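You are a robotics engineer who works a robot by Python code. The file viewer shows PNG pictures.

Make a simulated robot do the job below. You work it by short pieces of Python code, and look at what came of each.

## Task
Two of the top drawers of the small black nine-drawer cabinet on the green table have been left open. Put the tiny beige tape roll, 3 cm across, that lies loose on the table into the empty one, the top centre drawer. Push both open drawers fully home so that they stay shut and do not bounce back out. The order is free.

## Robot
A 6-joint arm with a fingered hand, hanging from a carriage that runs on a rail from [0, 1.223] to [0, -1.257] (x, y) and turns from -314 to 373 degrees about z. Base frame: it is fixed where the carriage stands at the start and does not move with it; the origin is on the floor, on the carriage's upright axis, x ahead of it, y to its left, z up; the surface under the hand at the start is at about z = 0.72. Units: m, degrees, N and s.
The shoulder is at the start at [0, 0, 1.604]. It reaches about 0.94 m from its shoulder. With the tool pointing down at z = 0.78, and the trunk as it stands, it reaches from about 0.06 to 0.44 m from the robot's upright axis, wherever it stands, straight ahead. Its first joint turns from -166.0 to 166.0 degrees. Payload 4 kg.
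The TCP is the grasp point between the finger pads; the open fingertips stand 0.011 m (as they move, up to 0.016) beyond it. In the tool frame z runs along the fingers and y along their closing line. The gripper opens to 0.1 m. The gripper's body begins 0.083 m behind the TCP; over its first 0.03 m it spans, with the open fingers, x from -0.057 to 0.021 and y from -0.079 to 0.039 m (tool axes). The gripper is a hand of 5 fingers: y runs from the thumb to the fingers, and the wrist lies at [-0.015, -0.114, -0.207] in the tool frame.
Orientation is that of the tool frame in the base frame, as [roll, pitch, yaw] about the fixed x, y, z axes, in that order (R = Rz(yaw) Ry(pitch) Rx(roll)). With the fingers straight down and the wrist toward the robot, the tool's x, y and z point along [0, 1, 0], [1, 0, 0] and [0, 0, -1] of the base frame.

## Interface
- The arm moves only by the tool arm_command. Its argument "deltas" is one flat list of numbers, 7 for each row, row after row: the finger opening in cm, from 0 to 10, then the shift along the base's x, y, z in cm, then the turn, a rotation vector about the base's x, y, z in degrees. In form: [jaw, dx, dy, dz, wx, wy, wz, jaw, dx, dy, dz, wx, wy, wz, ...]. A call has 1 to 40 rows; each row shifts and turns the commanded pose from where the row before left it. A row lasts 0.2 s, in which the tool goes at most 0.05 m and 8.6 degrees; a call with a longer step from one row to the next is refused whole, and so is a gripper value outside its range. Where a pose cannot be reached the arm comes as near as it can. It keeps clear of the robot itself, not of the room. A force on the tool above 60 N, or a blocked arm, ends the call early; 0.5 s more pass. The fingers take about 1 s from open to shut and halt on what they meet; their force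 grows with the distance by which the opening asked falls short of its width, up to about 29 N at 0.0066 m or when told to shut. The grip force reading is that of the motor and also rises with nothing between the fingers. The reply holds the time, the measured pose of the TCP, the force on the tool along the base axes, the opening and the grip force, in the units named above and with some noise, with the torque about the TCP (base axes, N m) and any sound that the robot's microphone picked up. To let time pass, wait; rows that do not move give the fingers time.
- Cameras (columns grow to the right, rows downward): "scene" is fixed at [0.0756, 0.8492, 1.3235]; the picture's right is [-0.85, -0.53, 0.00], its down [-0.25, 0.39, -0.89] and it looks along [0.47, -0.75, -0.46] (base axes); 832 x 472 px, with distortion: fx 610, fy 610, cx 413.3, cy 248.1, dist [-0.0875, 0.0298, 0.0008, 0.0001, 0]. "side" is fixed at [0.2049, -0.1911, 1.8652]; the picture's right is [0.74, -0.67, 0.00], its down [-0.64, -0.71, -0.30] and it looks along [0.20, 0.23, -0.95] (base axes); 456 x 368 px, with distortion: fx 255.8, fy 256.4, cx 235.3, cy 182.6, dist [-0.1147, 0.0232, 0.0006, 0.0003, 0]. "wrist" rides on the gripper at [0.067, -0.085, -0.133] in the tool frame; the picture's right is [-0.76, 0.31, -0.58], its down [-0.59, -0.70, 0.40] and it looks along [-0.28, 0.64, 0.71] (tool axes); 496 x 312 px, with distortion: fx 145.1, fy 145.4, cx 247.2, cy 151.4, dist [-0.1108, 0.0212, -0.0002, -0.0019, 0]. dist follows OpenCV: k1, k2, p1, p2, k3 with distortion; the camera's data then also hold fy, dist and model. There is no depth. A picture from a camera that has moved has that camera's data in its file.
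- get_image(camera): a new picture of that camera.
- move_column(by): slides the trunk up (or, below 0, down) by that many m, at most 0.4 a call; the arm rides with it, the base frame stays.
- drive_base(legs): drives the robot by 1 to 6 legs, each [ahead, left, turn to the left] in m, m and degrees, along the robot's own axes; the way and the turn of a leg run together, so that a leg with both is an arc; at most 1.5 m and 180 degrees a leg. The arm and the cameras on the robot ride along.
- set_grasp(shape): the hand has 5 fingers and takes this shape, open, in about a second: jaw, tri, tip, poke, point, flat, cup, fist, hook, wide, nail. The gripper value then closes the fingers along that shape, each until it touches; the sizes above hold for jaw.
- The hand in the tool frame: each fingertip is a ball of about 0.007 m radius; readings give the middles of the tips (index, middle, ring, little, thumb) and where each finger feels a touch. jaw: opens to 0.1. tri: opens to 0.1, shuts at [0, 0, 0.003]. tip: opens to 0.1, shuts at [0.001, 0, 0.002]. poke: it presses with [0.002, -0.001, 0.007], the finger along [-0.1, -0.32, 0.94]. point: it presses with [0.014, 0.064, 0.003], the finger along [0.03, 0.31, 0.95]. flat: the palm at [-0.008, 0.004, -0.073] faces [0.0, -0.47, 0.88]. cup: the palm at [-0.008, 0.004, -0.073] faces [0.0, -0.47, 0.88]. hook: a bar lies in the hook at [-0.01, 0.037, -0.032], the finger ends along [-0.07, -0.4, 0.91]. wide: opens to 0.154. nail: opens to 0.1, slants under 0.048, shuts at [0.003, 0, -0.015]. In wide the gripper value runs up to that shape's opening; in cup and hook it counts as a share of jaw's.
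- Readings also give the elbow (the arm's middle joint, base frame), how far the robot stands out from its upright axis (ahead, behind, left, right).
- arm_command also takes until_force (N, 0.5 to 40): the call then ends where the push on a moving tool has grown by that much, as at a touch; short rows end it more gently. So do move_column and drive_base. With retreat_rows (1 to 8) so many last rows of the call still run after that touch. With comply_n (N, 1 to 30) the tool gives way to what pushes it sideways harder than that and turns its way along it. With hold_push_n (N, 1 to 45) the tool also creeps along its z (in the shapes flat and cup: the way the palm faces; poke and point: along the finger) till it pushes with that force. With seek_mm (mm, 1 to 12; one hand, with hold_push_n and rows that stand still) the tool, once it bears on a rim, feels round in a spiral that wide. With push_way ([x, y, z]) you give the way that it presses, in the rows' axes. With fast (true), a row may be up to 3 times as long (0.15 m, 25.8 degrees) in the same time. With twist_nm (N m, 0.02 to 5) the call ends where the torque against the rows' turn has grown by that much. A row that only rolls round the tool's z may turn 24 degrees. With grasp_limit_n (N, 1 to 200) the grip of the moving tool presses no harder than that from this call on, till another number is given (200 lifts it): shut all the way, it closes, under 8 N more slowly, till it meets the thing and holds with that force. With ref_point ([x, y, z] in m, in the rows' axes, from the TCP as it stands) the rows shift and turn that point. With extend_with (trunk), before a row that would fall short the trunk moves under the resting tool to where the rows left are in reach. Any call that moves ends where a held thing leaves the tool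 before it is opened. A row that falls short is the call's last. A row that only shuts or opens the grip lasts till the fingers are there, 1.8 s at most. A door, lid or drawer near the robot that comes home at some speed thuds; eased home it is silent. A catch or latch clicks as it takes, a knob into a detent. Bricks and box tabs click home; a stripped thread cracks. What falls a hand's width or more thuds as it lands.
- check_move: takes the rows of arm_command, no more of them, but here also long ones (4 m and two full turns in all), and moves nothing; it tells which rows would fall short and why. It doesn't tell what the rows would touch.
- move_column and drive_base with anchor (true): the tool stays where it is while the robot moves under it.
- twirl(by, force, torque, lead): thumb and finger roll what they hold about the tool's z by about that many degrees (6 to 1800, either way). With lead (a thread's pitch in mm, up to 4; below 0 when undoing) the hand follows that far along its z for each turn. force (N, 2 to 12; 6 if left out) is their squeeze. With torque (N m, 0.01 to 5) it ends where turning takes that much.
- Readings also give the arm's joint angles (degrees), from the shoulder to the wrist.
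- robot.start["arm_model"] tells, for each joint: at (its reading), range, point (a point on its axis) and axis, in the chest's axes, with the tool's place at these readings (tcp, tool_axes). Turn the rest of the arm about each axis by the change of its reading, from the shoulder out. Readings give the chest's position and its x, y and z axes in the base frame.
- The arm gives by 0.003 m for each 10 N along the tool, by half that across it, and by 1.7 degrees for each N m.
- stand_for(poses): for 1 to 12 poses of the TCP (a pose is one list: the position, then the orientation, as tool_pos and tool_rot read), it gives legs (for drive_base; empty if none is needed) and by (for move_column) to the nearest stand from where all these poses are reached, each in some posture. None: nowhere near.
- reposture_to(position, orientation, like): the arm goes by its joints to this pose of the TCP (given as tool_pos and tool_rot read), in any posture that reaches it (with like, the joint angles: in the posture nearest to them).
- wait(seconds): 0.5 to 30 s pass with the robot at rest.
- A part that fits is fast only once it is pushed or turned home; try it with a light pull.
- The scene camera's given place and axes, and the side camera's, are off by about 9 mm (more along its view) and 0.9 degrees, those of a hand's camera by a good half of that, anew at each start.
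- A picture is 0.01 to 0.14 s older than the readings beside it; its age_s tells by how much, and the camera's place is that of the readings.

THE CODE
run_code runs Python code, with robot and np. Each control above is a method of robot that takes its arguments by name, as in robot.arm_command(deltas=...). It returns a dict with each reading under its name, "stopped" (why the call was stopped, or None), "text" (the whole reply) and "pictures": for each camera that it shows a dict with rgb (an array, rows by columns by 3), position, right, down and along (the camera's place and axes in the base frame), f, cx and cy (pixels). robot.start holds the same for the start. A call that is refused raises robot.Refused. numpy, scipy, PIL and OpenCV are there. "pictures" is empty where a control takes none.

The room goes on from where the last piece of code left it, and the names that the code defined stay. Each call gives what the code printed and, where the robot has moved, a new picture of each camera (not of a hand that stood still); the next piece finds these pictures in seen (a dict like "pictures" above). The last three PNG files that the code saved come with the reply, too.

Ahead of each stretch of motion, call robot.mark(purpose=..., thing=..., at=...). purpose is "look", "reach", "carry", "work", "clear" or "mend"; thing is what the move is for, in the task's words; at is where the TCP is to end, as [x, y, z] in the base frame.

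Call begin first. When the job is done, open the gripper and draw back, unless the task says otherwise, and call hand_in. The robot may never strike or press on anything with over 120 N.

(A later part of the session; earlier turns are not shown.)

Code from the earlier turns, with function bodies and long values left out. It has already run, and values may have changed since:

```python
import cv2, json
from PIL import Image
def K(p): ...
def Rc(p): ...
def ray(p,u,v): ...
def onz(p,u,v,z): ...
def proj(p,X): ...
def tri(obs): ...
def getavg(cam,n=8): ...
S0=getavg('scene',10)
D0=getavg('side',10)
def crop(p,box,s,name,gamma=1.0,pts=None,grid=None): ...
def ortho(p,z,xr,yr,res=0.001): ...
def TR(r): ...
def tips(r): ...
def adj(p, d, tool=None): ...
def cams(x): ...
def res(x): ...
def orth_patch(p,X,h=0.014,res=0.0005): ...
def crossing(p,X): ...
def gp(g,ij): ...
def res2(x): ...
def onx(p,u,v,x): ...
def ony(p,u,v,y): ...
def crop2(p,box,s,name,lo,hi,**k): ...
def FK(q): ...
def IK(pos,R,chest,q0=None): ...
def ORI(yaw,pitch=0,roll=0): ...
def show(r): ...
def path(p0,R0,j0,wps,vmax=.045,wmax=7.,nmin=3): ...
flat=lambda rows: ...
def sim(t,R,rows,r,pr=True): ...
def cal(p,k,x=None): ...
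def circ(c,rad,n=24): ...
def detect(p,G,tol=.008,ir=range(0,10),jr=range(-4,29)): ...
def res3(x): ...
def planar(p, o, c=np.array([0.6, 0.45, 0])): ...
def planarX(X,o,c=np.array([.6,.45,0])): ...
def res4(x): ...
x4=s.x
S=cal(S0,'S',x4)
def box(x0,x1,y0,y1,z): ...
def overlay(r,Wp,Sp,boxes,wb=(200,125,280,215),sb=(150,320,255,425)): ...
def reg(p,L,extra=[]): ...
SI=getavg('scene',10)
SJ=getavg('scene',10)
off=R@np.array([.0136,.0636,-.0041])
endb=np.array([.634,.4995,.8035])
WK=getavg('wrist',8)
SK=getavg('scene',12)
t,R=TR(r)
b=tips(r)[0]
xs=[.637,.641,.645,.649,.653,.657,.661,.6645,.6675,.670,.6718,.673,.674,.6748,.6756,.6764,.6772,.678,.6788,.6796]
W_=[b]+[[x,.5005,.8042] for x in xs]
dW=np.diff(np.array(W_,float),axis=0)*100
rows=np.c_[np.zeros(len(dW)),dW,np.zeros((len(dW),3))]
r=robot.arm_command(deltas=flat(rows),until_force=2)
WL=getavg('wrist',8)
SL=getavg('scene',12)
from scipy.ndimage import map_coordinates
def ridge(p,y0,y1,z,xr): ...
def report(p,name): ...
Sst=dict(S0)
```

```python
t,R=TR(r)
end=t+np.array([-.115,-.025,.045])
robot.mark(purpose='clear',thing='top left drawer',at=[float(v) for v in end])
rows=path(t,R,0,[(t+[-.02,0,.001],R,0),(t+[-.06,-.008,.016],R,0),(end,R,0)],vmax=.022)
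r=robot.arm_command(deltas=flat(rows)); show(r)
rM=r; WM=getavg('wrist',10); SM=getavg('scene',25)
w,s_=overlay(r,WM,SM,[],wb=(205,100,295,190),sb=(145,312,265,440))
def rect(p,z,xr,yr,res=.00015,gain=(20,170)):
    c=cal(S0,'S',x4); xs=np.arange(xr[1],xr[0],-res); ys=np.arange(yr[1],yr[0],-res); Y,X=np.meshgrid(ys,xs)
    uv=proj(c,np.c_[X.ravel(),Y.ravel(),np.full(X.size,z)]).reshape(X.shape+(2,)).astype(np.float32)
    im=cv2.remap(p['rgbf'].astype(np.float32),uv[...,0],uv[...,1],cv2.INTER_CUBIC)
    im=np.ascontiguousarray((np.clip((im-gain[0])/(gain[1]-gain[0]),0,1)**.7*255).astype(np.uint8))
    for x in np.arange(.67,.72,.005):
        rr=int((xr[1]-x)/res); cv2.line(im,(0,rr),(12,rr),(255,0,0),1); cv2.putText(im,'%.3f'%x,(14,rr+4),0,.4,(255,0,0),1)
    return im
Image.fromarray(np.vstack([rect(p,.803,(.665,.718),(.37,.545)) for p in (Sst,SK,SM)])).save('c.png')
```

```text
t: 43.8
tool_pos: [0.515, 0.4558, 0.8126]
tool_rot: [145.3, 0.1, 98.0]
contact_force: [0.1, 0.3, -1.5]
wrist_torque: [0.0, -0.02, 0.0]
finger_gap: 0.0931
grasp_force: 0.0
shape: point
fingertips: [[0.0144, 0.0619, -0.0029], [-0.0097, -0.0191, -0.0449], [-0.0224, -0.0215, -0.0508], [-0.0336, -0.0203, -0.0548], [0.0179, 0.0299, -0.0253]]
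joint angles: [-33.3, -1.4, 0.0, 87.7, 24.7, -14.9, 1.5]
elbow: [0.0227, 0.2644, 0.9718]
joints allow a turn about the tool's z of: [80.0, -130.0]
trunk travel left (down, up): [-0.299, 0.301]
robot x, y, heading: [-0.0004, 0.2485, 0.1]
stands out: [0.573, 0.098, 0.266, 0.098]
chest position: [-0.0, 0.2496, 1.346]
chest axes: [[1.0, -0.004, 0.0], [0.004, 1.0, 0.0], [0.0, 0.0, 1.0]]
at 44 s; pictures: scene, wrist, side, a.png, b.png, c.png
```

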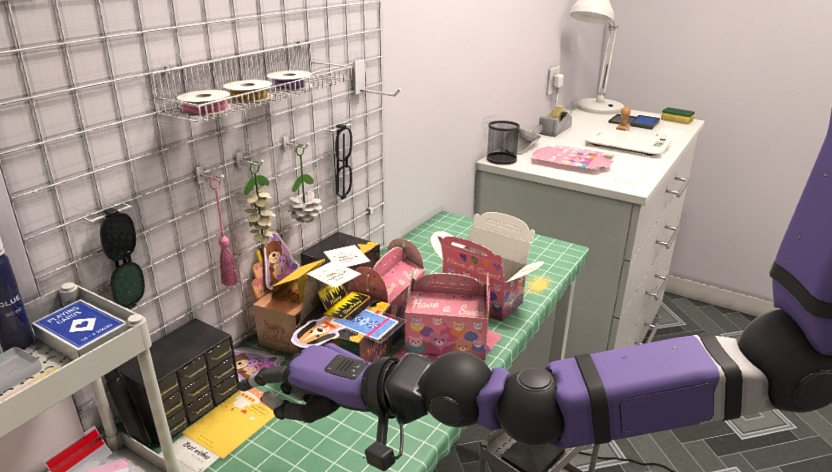

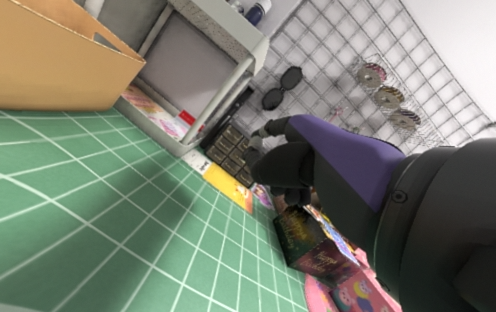

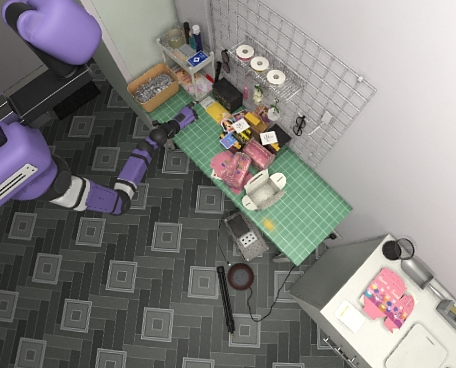

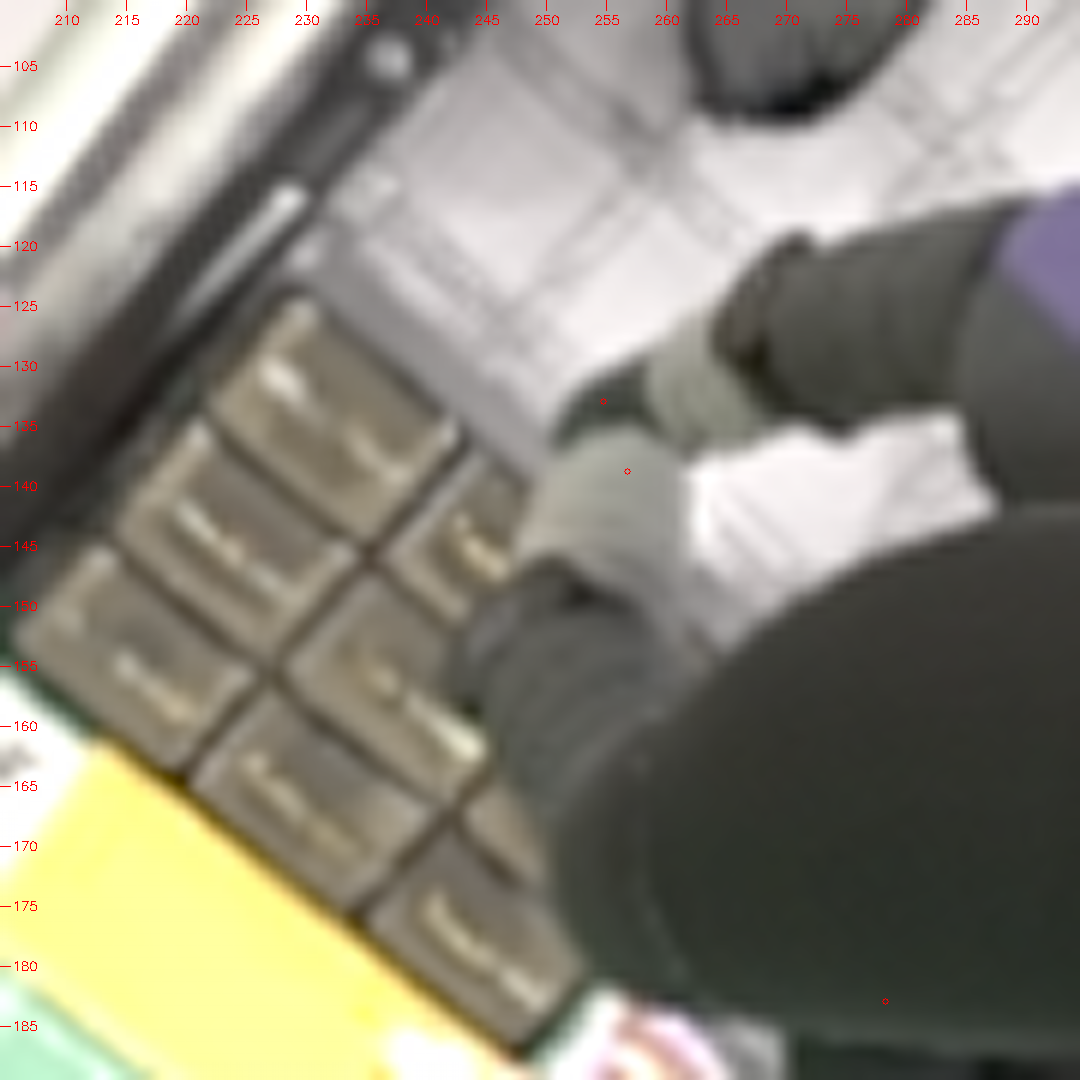

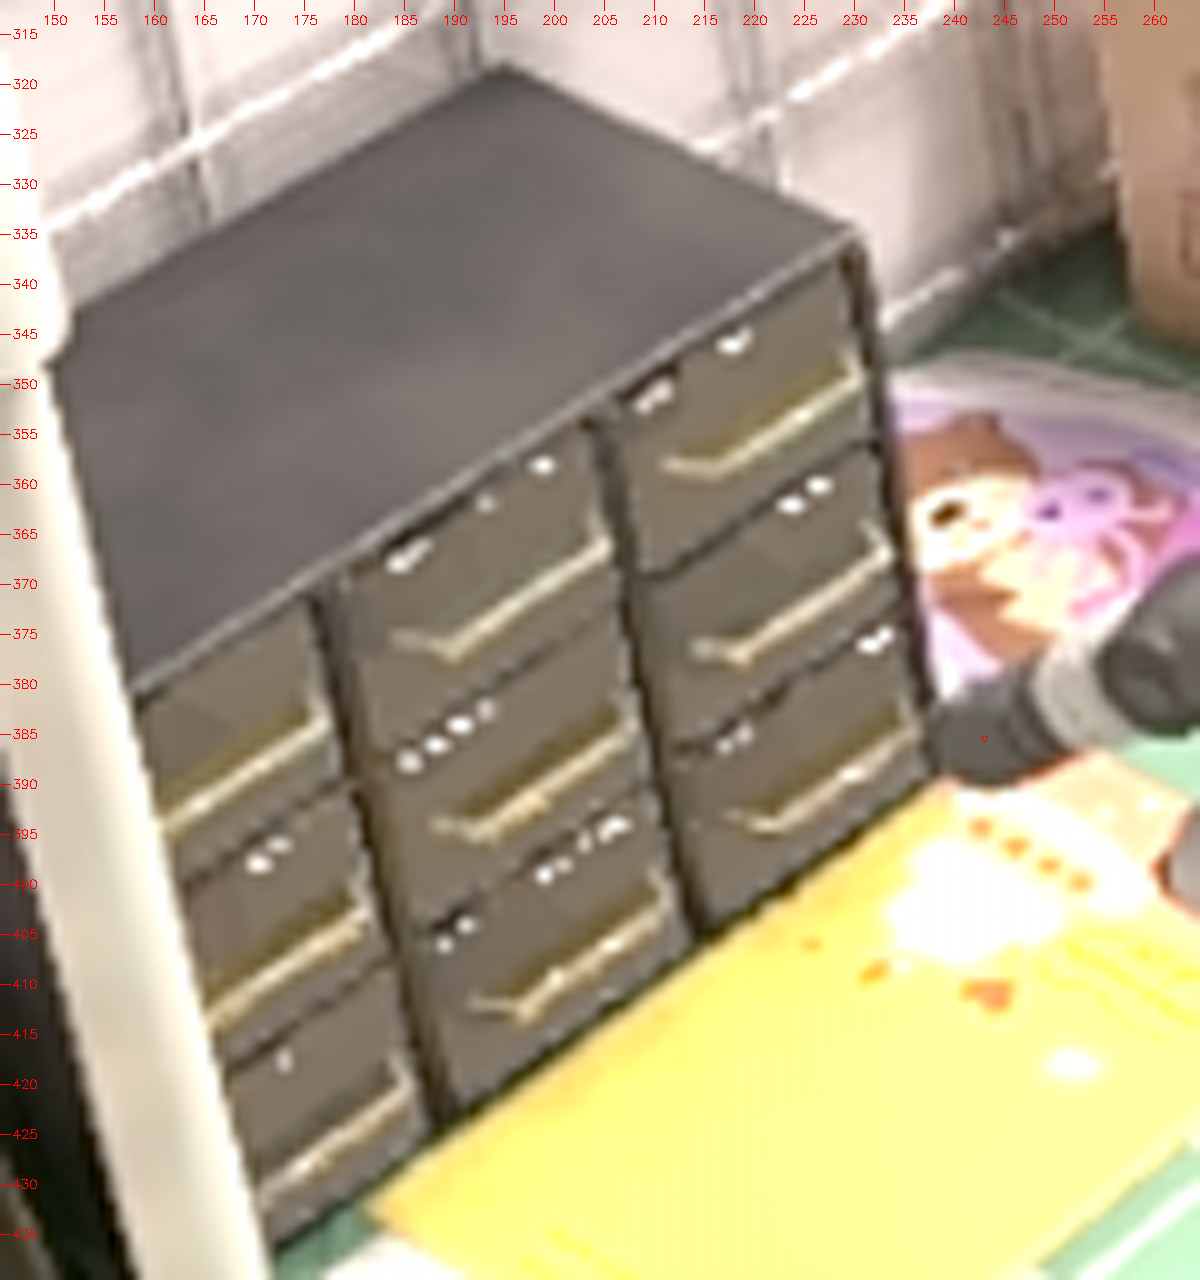

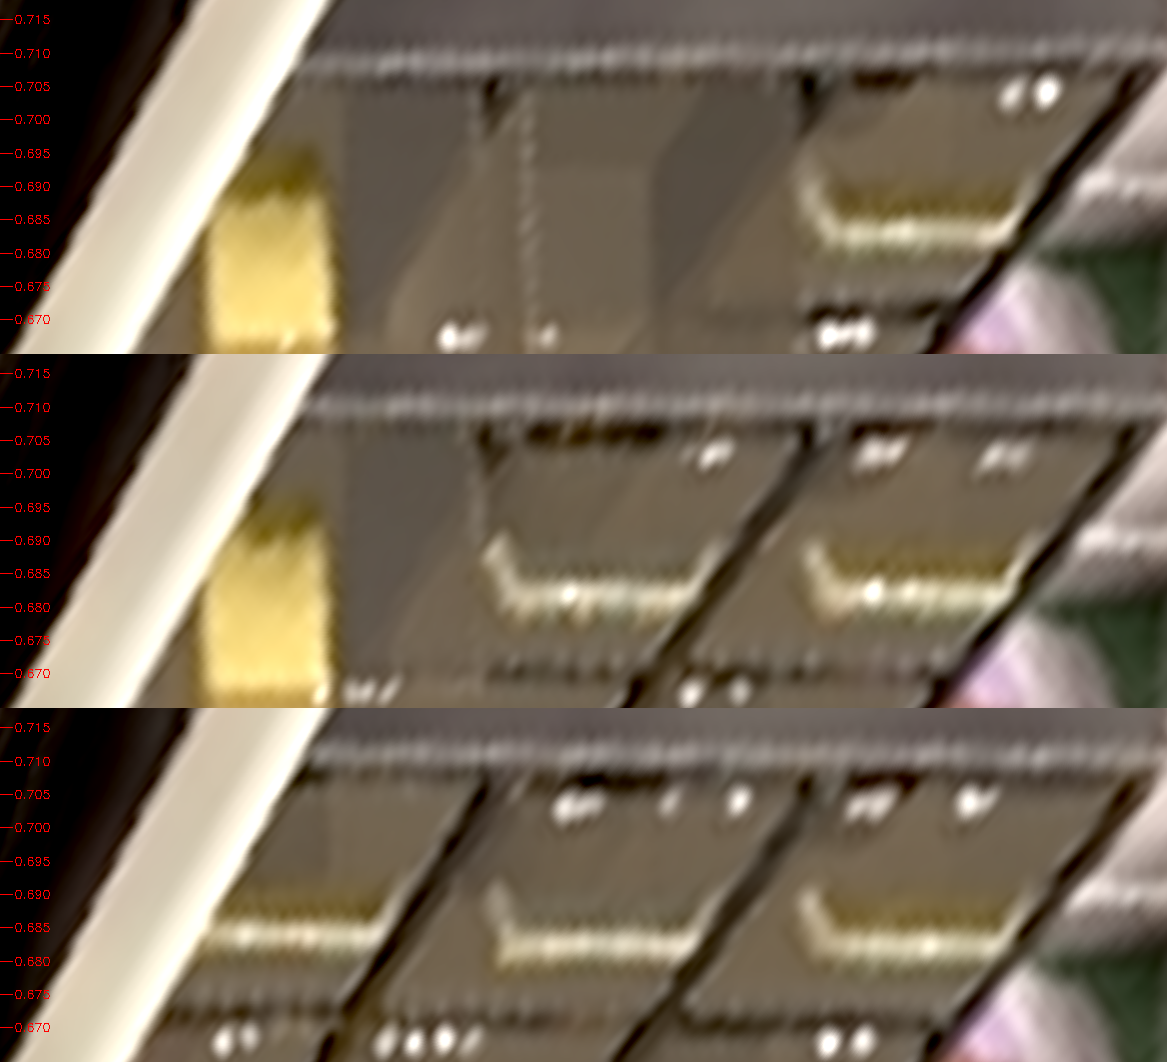

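```python
def prof(p,y0,y1,z,xr):
    c=cal(S0,'S',x4); g=p['rgbf'].mean(2); xs=np.arange(xr[0],xr[1],.0001); ys=np.linspace(y0,y1,40)
    X,Y=np.meshgrid(xs,ys); uv=proj(c,np.c_[X.ravel(),Y.ravel(),np.full(X.size,z)])
    pr=np.median(map_coordinates(g,[uv[:,1],uv[:,0]],order=3).reshape(X.shape),0)
    w_=np.clip(pr-(pr.max()-.35*(pr.max()-pr.min())),0,None)
    return (w_*xs).sum()/w_.sum()*1000
def report(p,name):
    out=[]
    for nm,(a,b_) in {'R':(.397,.416),'C':(.445,.463),'L':(.491,.510)}.items():
        e=prof(p,a-.008,b_-.008,.803,(.7075,.714))
        hs=[prof(p,a,b_,z,(.678,.688)) for z in (.803,.7715,.740)]
        out.append('%s edge %.1f out %s'%(nm,e,np.round(e-np.array(hs)-27,1)))
    print(name,' | '.join(out))
for p,nm in ((Sst,'start'),(SI,'I'),(SJ,'J'),(SK,'K'),(SL,'L'),(SM,'M')): report(p,nm)
```

```text
start R edge 710.6 out [0.5 1.7 1.4] | C edge 709.6 out [3.1 2.1 1.8] | L edge 708.5 out [ 2.  -3.6  1.8]
I R edge 710.5 out [ 0.4  1.1 -3.8] | C edge 709.6 out [-2.4  1.   1.8] | L edge 708.5 out [ 2.1 -3.6  2.1]
J R edge 713.1 out [0.6 7.3 1.5] | C edge 713.0 out [-0.   2.2  3. ] | L edge 712.9 out [ 6.3 -1.4  3.8]
K R edge 710.6 out [ 1.6  1.2 -1.5] | C edge 710.6 out [1.7 1.4 2. ] | L edge 710.2 out [ 3.8 -3.2  1.5]
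L R edge 711.0 out [ 1.6  3.3 -2.9] | C edge 711.4 out [ 1.9  1.2 -0.2] | L edge 711.4 out [-1.9  1.3  1.7]
M R edge 711.0 out [1.6 1.6 2.1] | C edge 711.3 out [1.8 1.4 2.1] | L edge 711.3 out [0.3 1.2 1.6]
at 44 s; pictures: none, as the robot has not moved
```

```python
t,R=TR(r); b=tips(r)[0]; off=b-t
robot.mark(purpose='mend',thing='top centre drawer',at=[float(v) for v in np.array([.677,.4535,.804])-off])
rows=path(t,R,0,[(np.array([.62,.460,.815])-off,R,0),(np.array([.662,.4535,.8045])-off,R,0)],vmax=.024)
r=robot.arm_command(deltas=flat(rows)); b=tips(r)[0]; print(r['stopped'],b)
xs=[.666,.669,.6712,.6727,.6737,.6744,.675,.6755,.676,.6765,.677,.6775,.678,.6785]
W_=[b]+[[x,.4535,.8042] for x in xs]
dW=np.diff(np.array(W_,float),axis=0)*100
rows=np.c_[np.zeros(len(dW)),dW,np.zeros((len(dW),3))]
r=robot.arm_command(deltas=flat(rows),until_force=1.5); show(r); print(tips(r)[0],len(rows))
SN=getavg('scene',15); report(SN,'N')
Image.fromarray(np.vstack([rect(p,.803,(.665,.718),(.37,.545)) for p in (SM,SN)])).save('c.png')
```

```text
None [0.6623 0.4525 0.8019]
t: 48.6
tool_pos: [0.6319, 0.4309, 0.7676]
tool_rot: [145.3, 0.1, 98.0]
contact_force: [-0.7, -0.1, -0.2]
wrist_torque: [0.0, -0.04, 0.0]
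finger_gap: 0.0931
grasp_force: 0.0
shape: point
fingertips: [[0.0144, 0.0619, -0.0029], [-0.0097, -0.0191, -0.0449], [-0.0224, -0.0215, -0.0508], [-0.0336, -0.0203, -0.0548], [0.0179, 0.0299, -0.0253]]
touch: [[0.0133, 0.0653, 0.0017], -, -, -, -]
joint angles: [-20.1, 16.8, 0.0, 56.6, 11.4, -2.0, 3.3]
elbow: [0.1368, 0.2998, 1.0024]
joints allow a turn about the tool's z of: [50.0, -90.0]
trunk travel left (down, up): [-0.299, 0.301]
robot x, y, heading: [-0.0004, 0.2485, 0.1]
stands out: [0.689, 0.094, 0.242, 0.094]
chest position: [-0.0001, 0.2496, 1.346]
chest axes: [[1.0, -0.004, -0.0001], [0.004, 1.0, 0.0], [0.0001, 0.0, 1.0]]
[0.6786 0.4521 0.8052] 14
N R edge 711.5 out [ 2.1  1.3 -2.1] | C edge 711.6 out [-3.2  1.6  1.9] | L edge 711.3 out [0.1 1.  2.7]
at 49 s; pictures: scene, wrist, side, c.png
```

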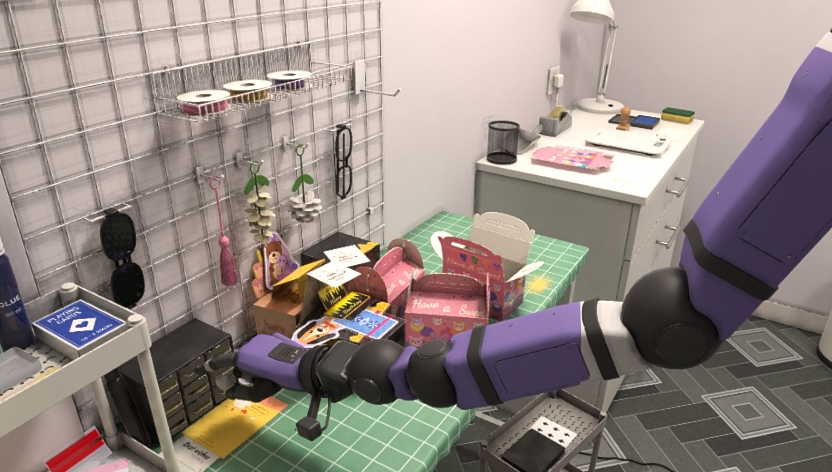

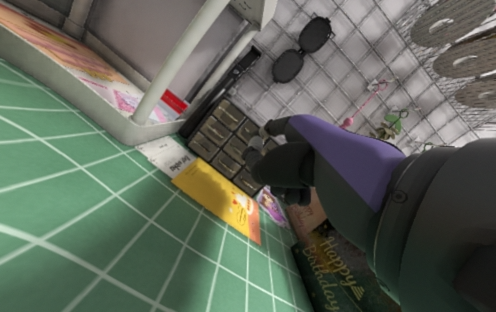

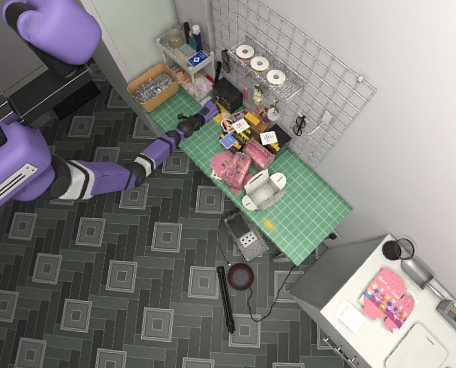

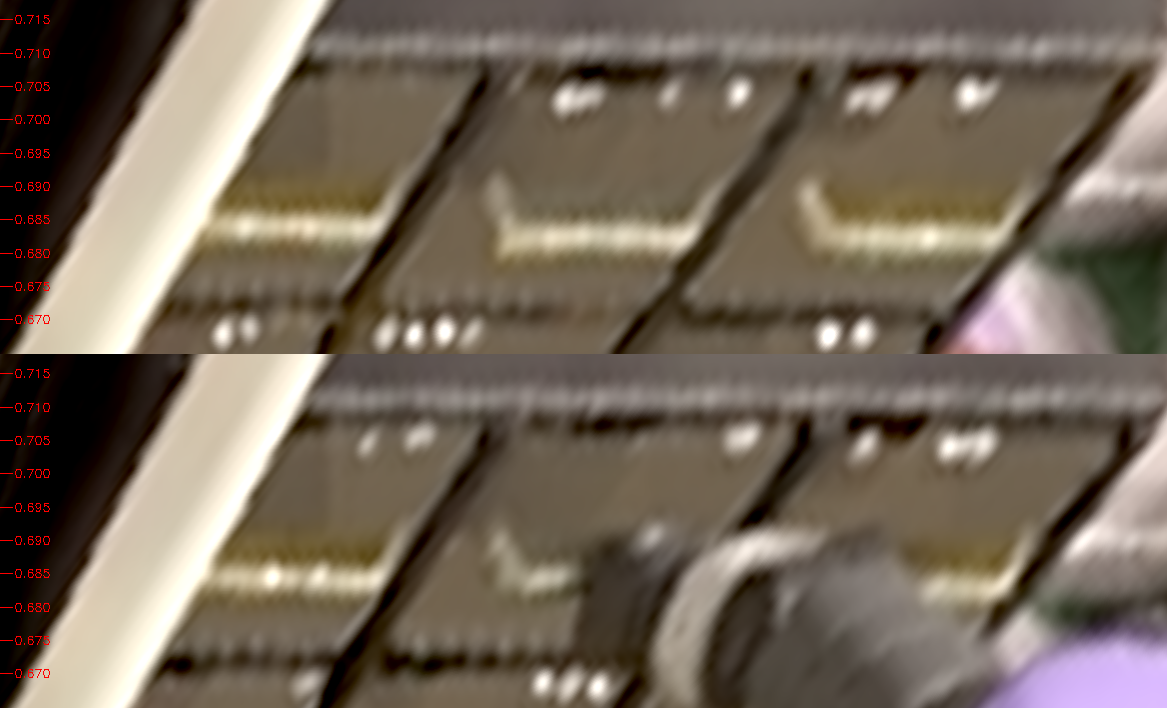

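```python
t,R=TR(r)
end=t+np.array([-.16,0,.085])
robot.mark(purpose='clear',thing='top centre drawer',at=[float(v) for v in end])
r0=np.array([[0,-.1,0,0,0,0,0],[0,-.2,0,0,0,0,0],[0,-.5,0,0,0,0,0]])
t1=t+[-.008,0,0]
r1=path(t1,R,0,[(t+[-.05,0,.012],R,5),(end,R,10)],vmax=.028)
rows=np.vstack([r0,r1])
c=robot.check_move(deltas=flat(rows)); print(c['text'])
if c['text'].startswith('every'):
    r=robot.arm_command(deltas=flat(rows)); show(r)
SO=getavg('scene',25); DO=getavg('side',6); report(SO,'O')
Image.fromarray(np.vstack([rect(p,.803,(.665,.718),(.37,.545)) for p in (SM,SO)])).save('c.png')
Image.fromarray(np.vstack([cv2.resize(p['rgb'][60:472,0:620],None,fx=1.5,fy=1.5,interpolation=cv2.INTER_CUBIC) for p in (S0,SO)])).save('a.png')
Image.fromarray(np.hstack([cv2.resize(p['rgb'][20:290,130:370],None,fx=3,fy=3,interpolation=cv2.INTER_CUBIC) for p in (D0,DO)])).save('b.png')
```

```text
every row is in reach
fingertips at the last pose, as now bent (base frame): [[0.519, 0.453, 0.89], [0.433, 0.416, 0.879], [0.429, 0.403, 0.881], [0.43, 0.392, 0.886], [0.48, 0.451, 0.89]]
t: 51.5
tool_pos: [0.4732, 0.4312, 0.8522]
tool_rot: [145.3, 0.1, 98.0]
contact_force: [0.3, -0.3, -0.3]
wrist_torque: [0.01, 0.04, 0.03]
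finger_gap: 0.0931
grasp_force: 0.0
shape: point
fingertips: [[0.0144, 0.0619, -0.0029], [-0.0097, -0.0191, -0.0449], [-0.0224, -0.0215, -0.0508], [-0.0336, -0.0203, -0.0548], [0.0179, 0.0299, -0.0253]]
joint angles: [-34.0, -9.6, 0.0, 103.3, 26.5, -21.6, -1.9]
elbow: [-0.0225, 0.2358, 0.9754]
joints allow a turn about the tool's z of: [50.0, -90.0]
trunk travel left (down, up): [-0.299, 0.301]
robot x, y, heading: [-0.0004, 0.2485, 0.1]
stands out: [0.531, 0.098, 0.241, 0.098]
chest position: [0.0001, 0.2495, 1.346]
chest axes: [[1.0, -0.004, 0.0], [0.004, 1.0, 0.0], [0.0, 0.0, 1.0]]
O R edge 711.6 out [1.6 1.3 2. ] | C edge 711.5 out [0.5 1.4 1.9] | L edge 711.3 out [0.2 1.2 1.5]
at 51 s; pictures: scene, wrist, side, c.png, a.png, b.png
```

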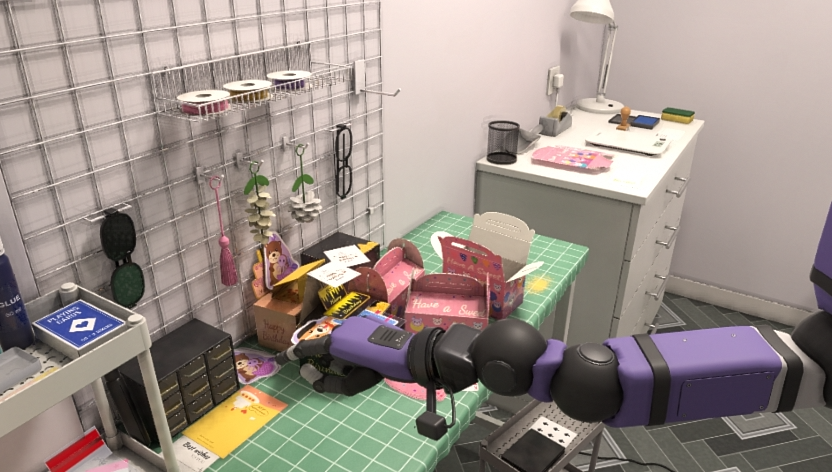

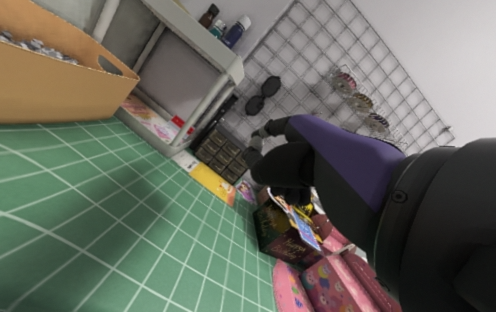

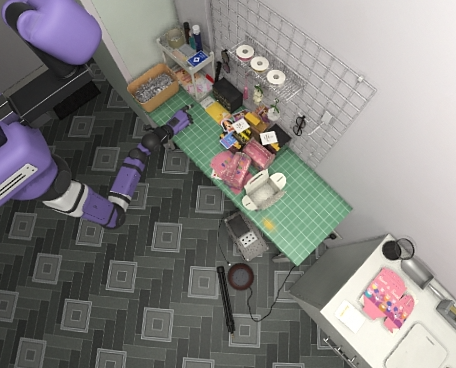

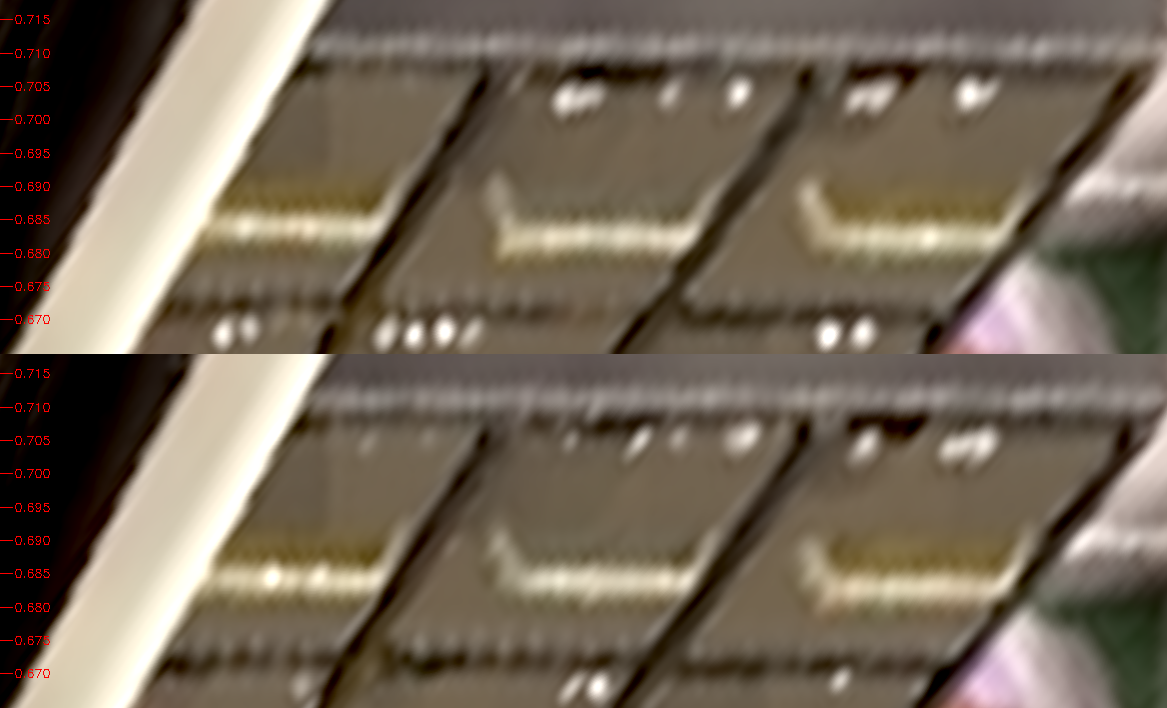

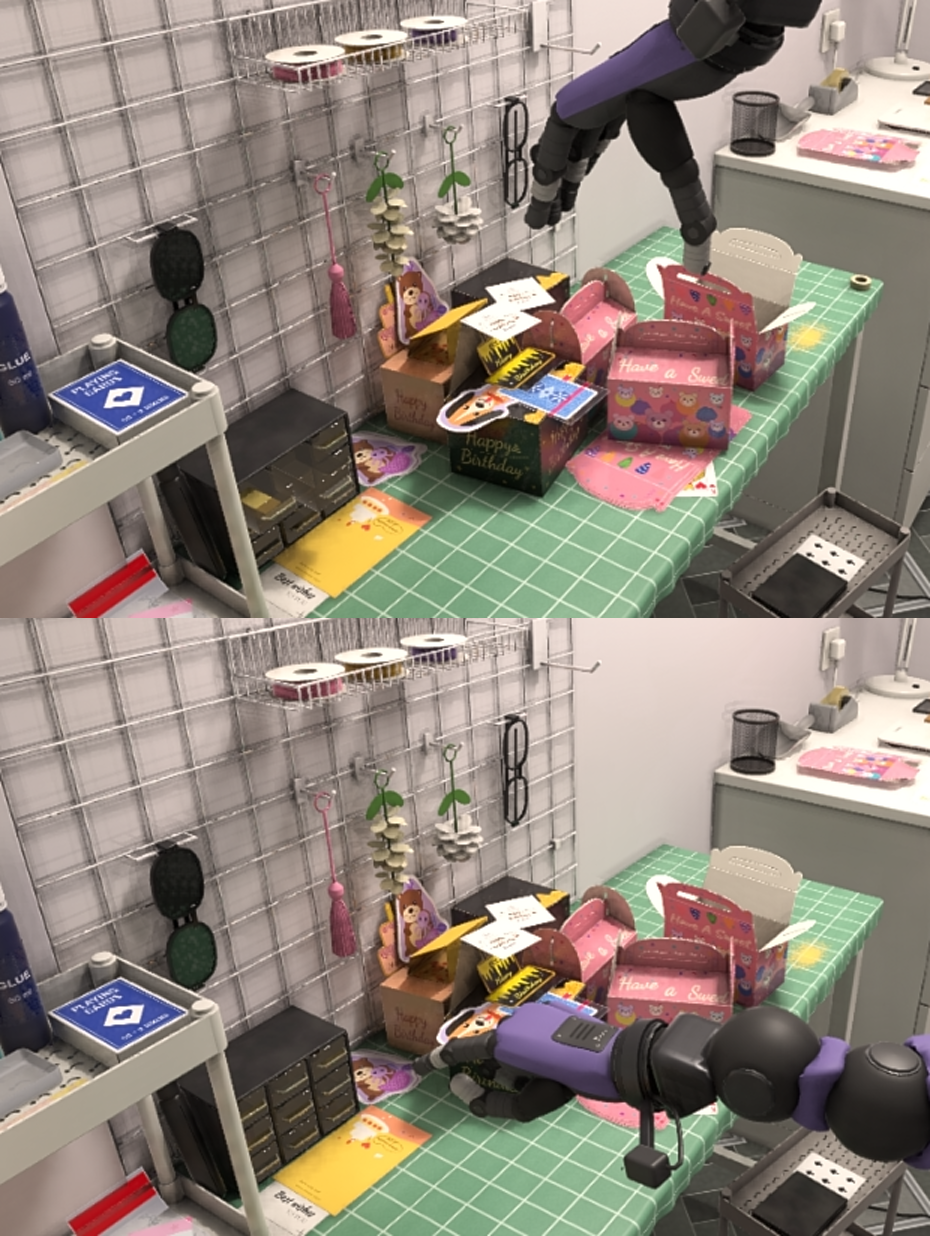

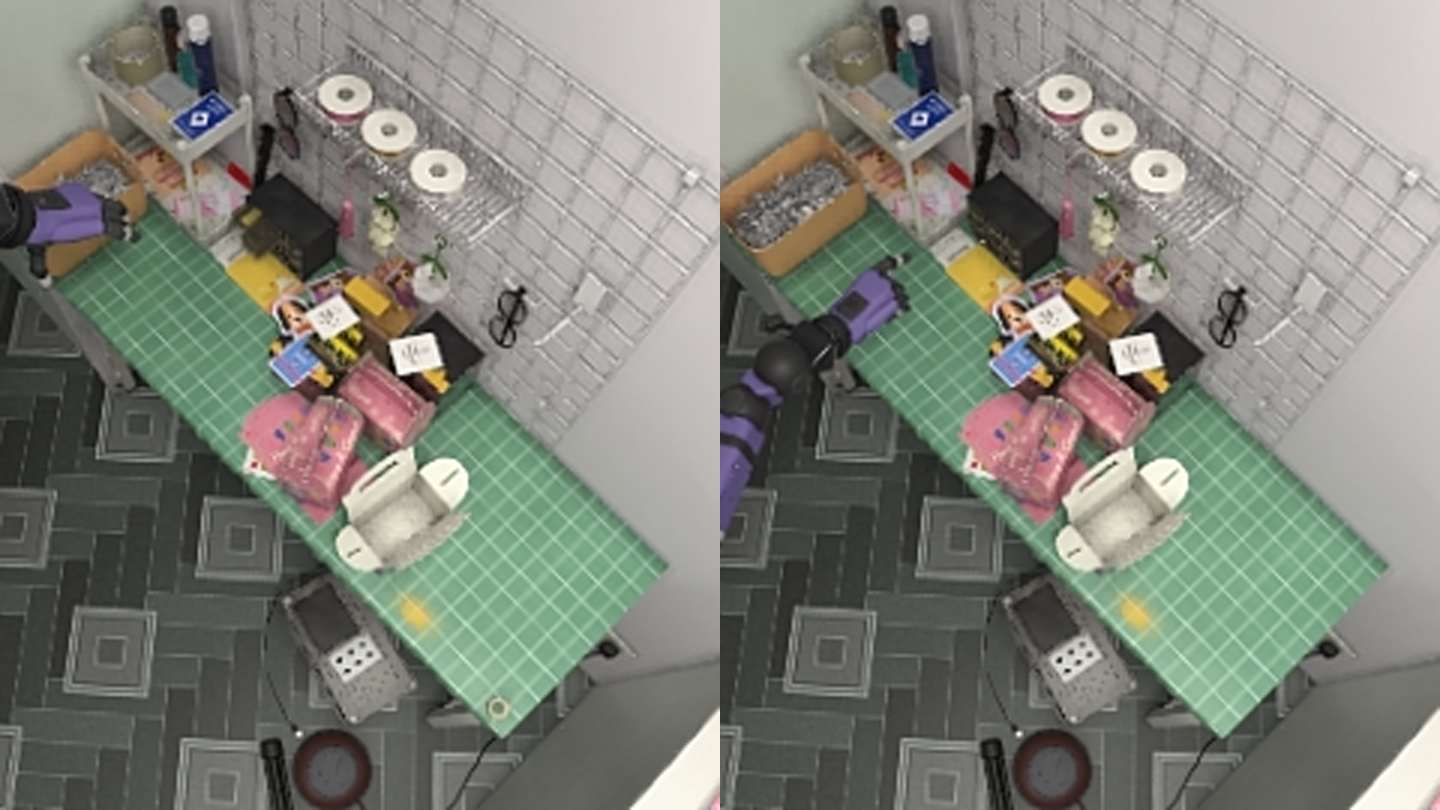

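Request:
hand_in()

```text
Handed in.
```

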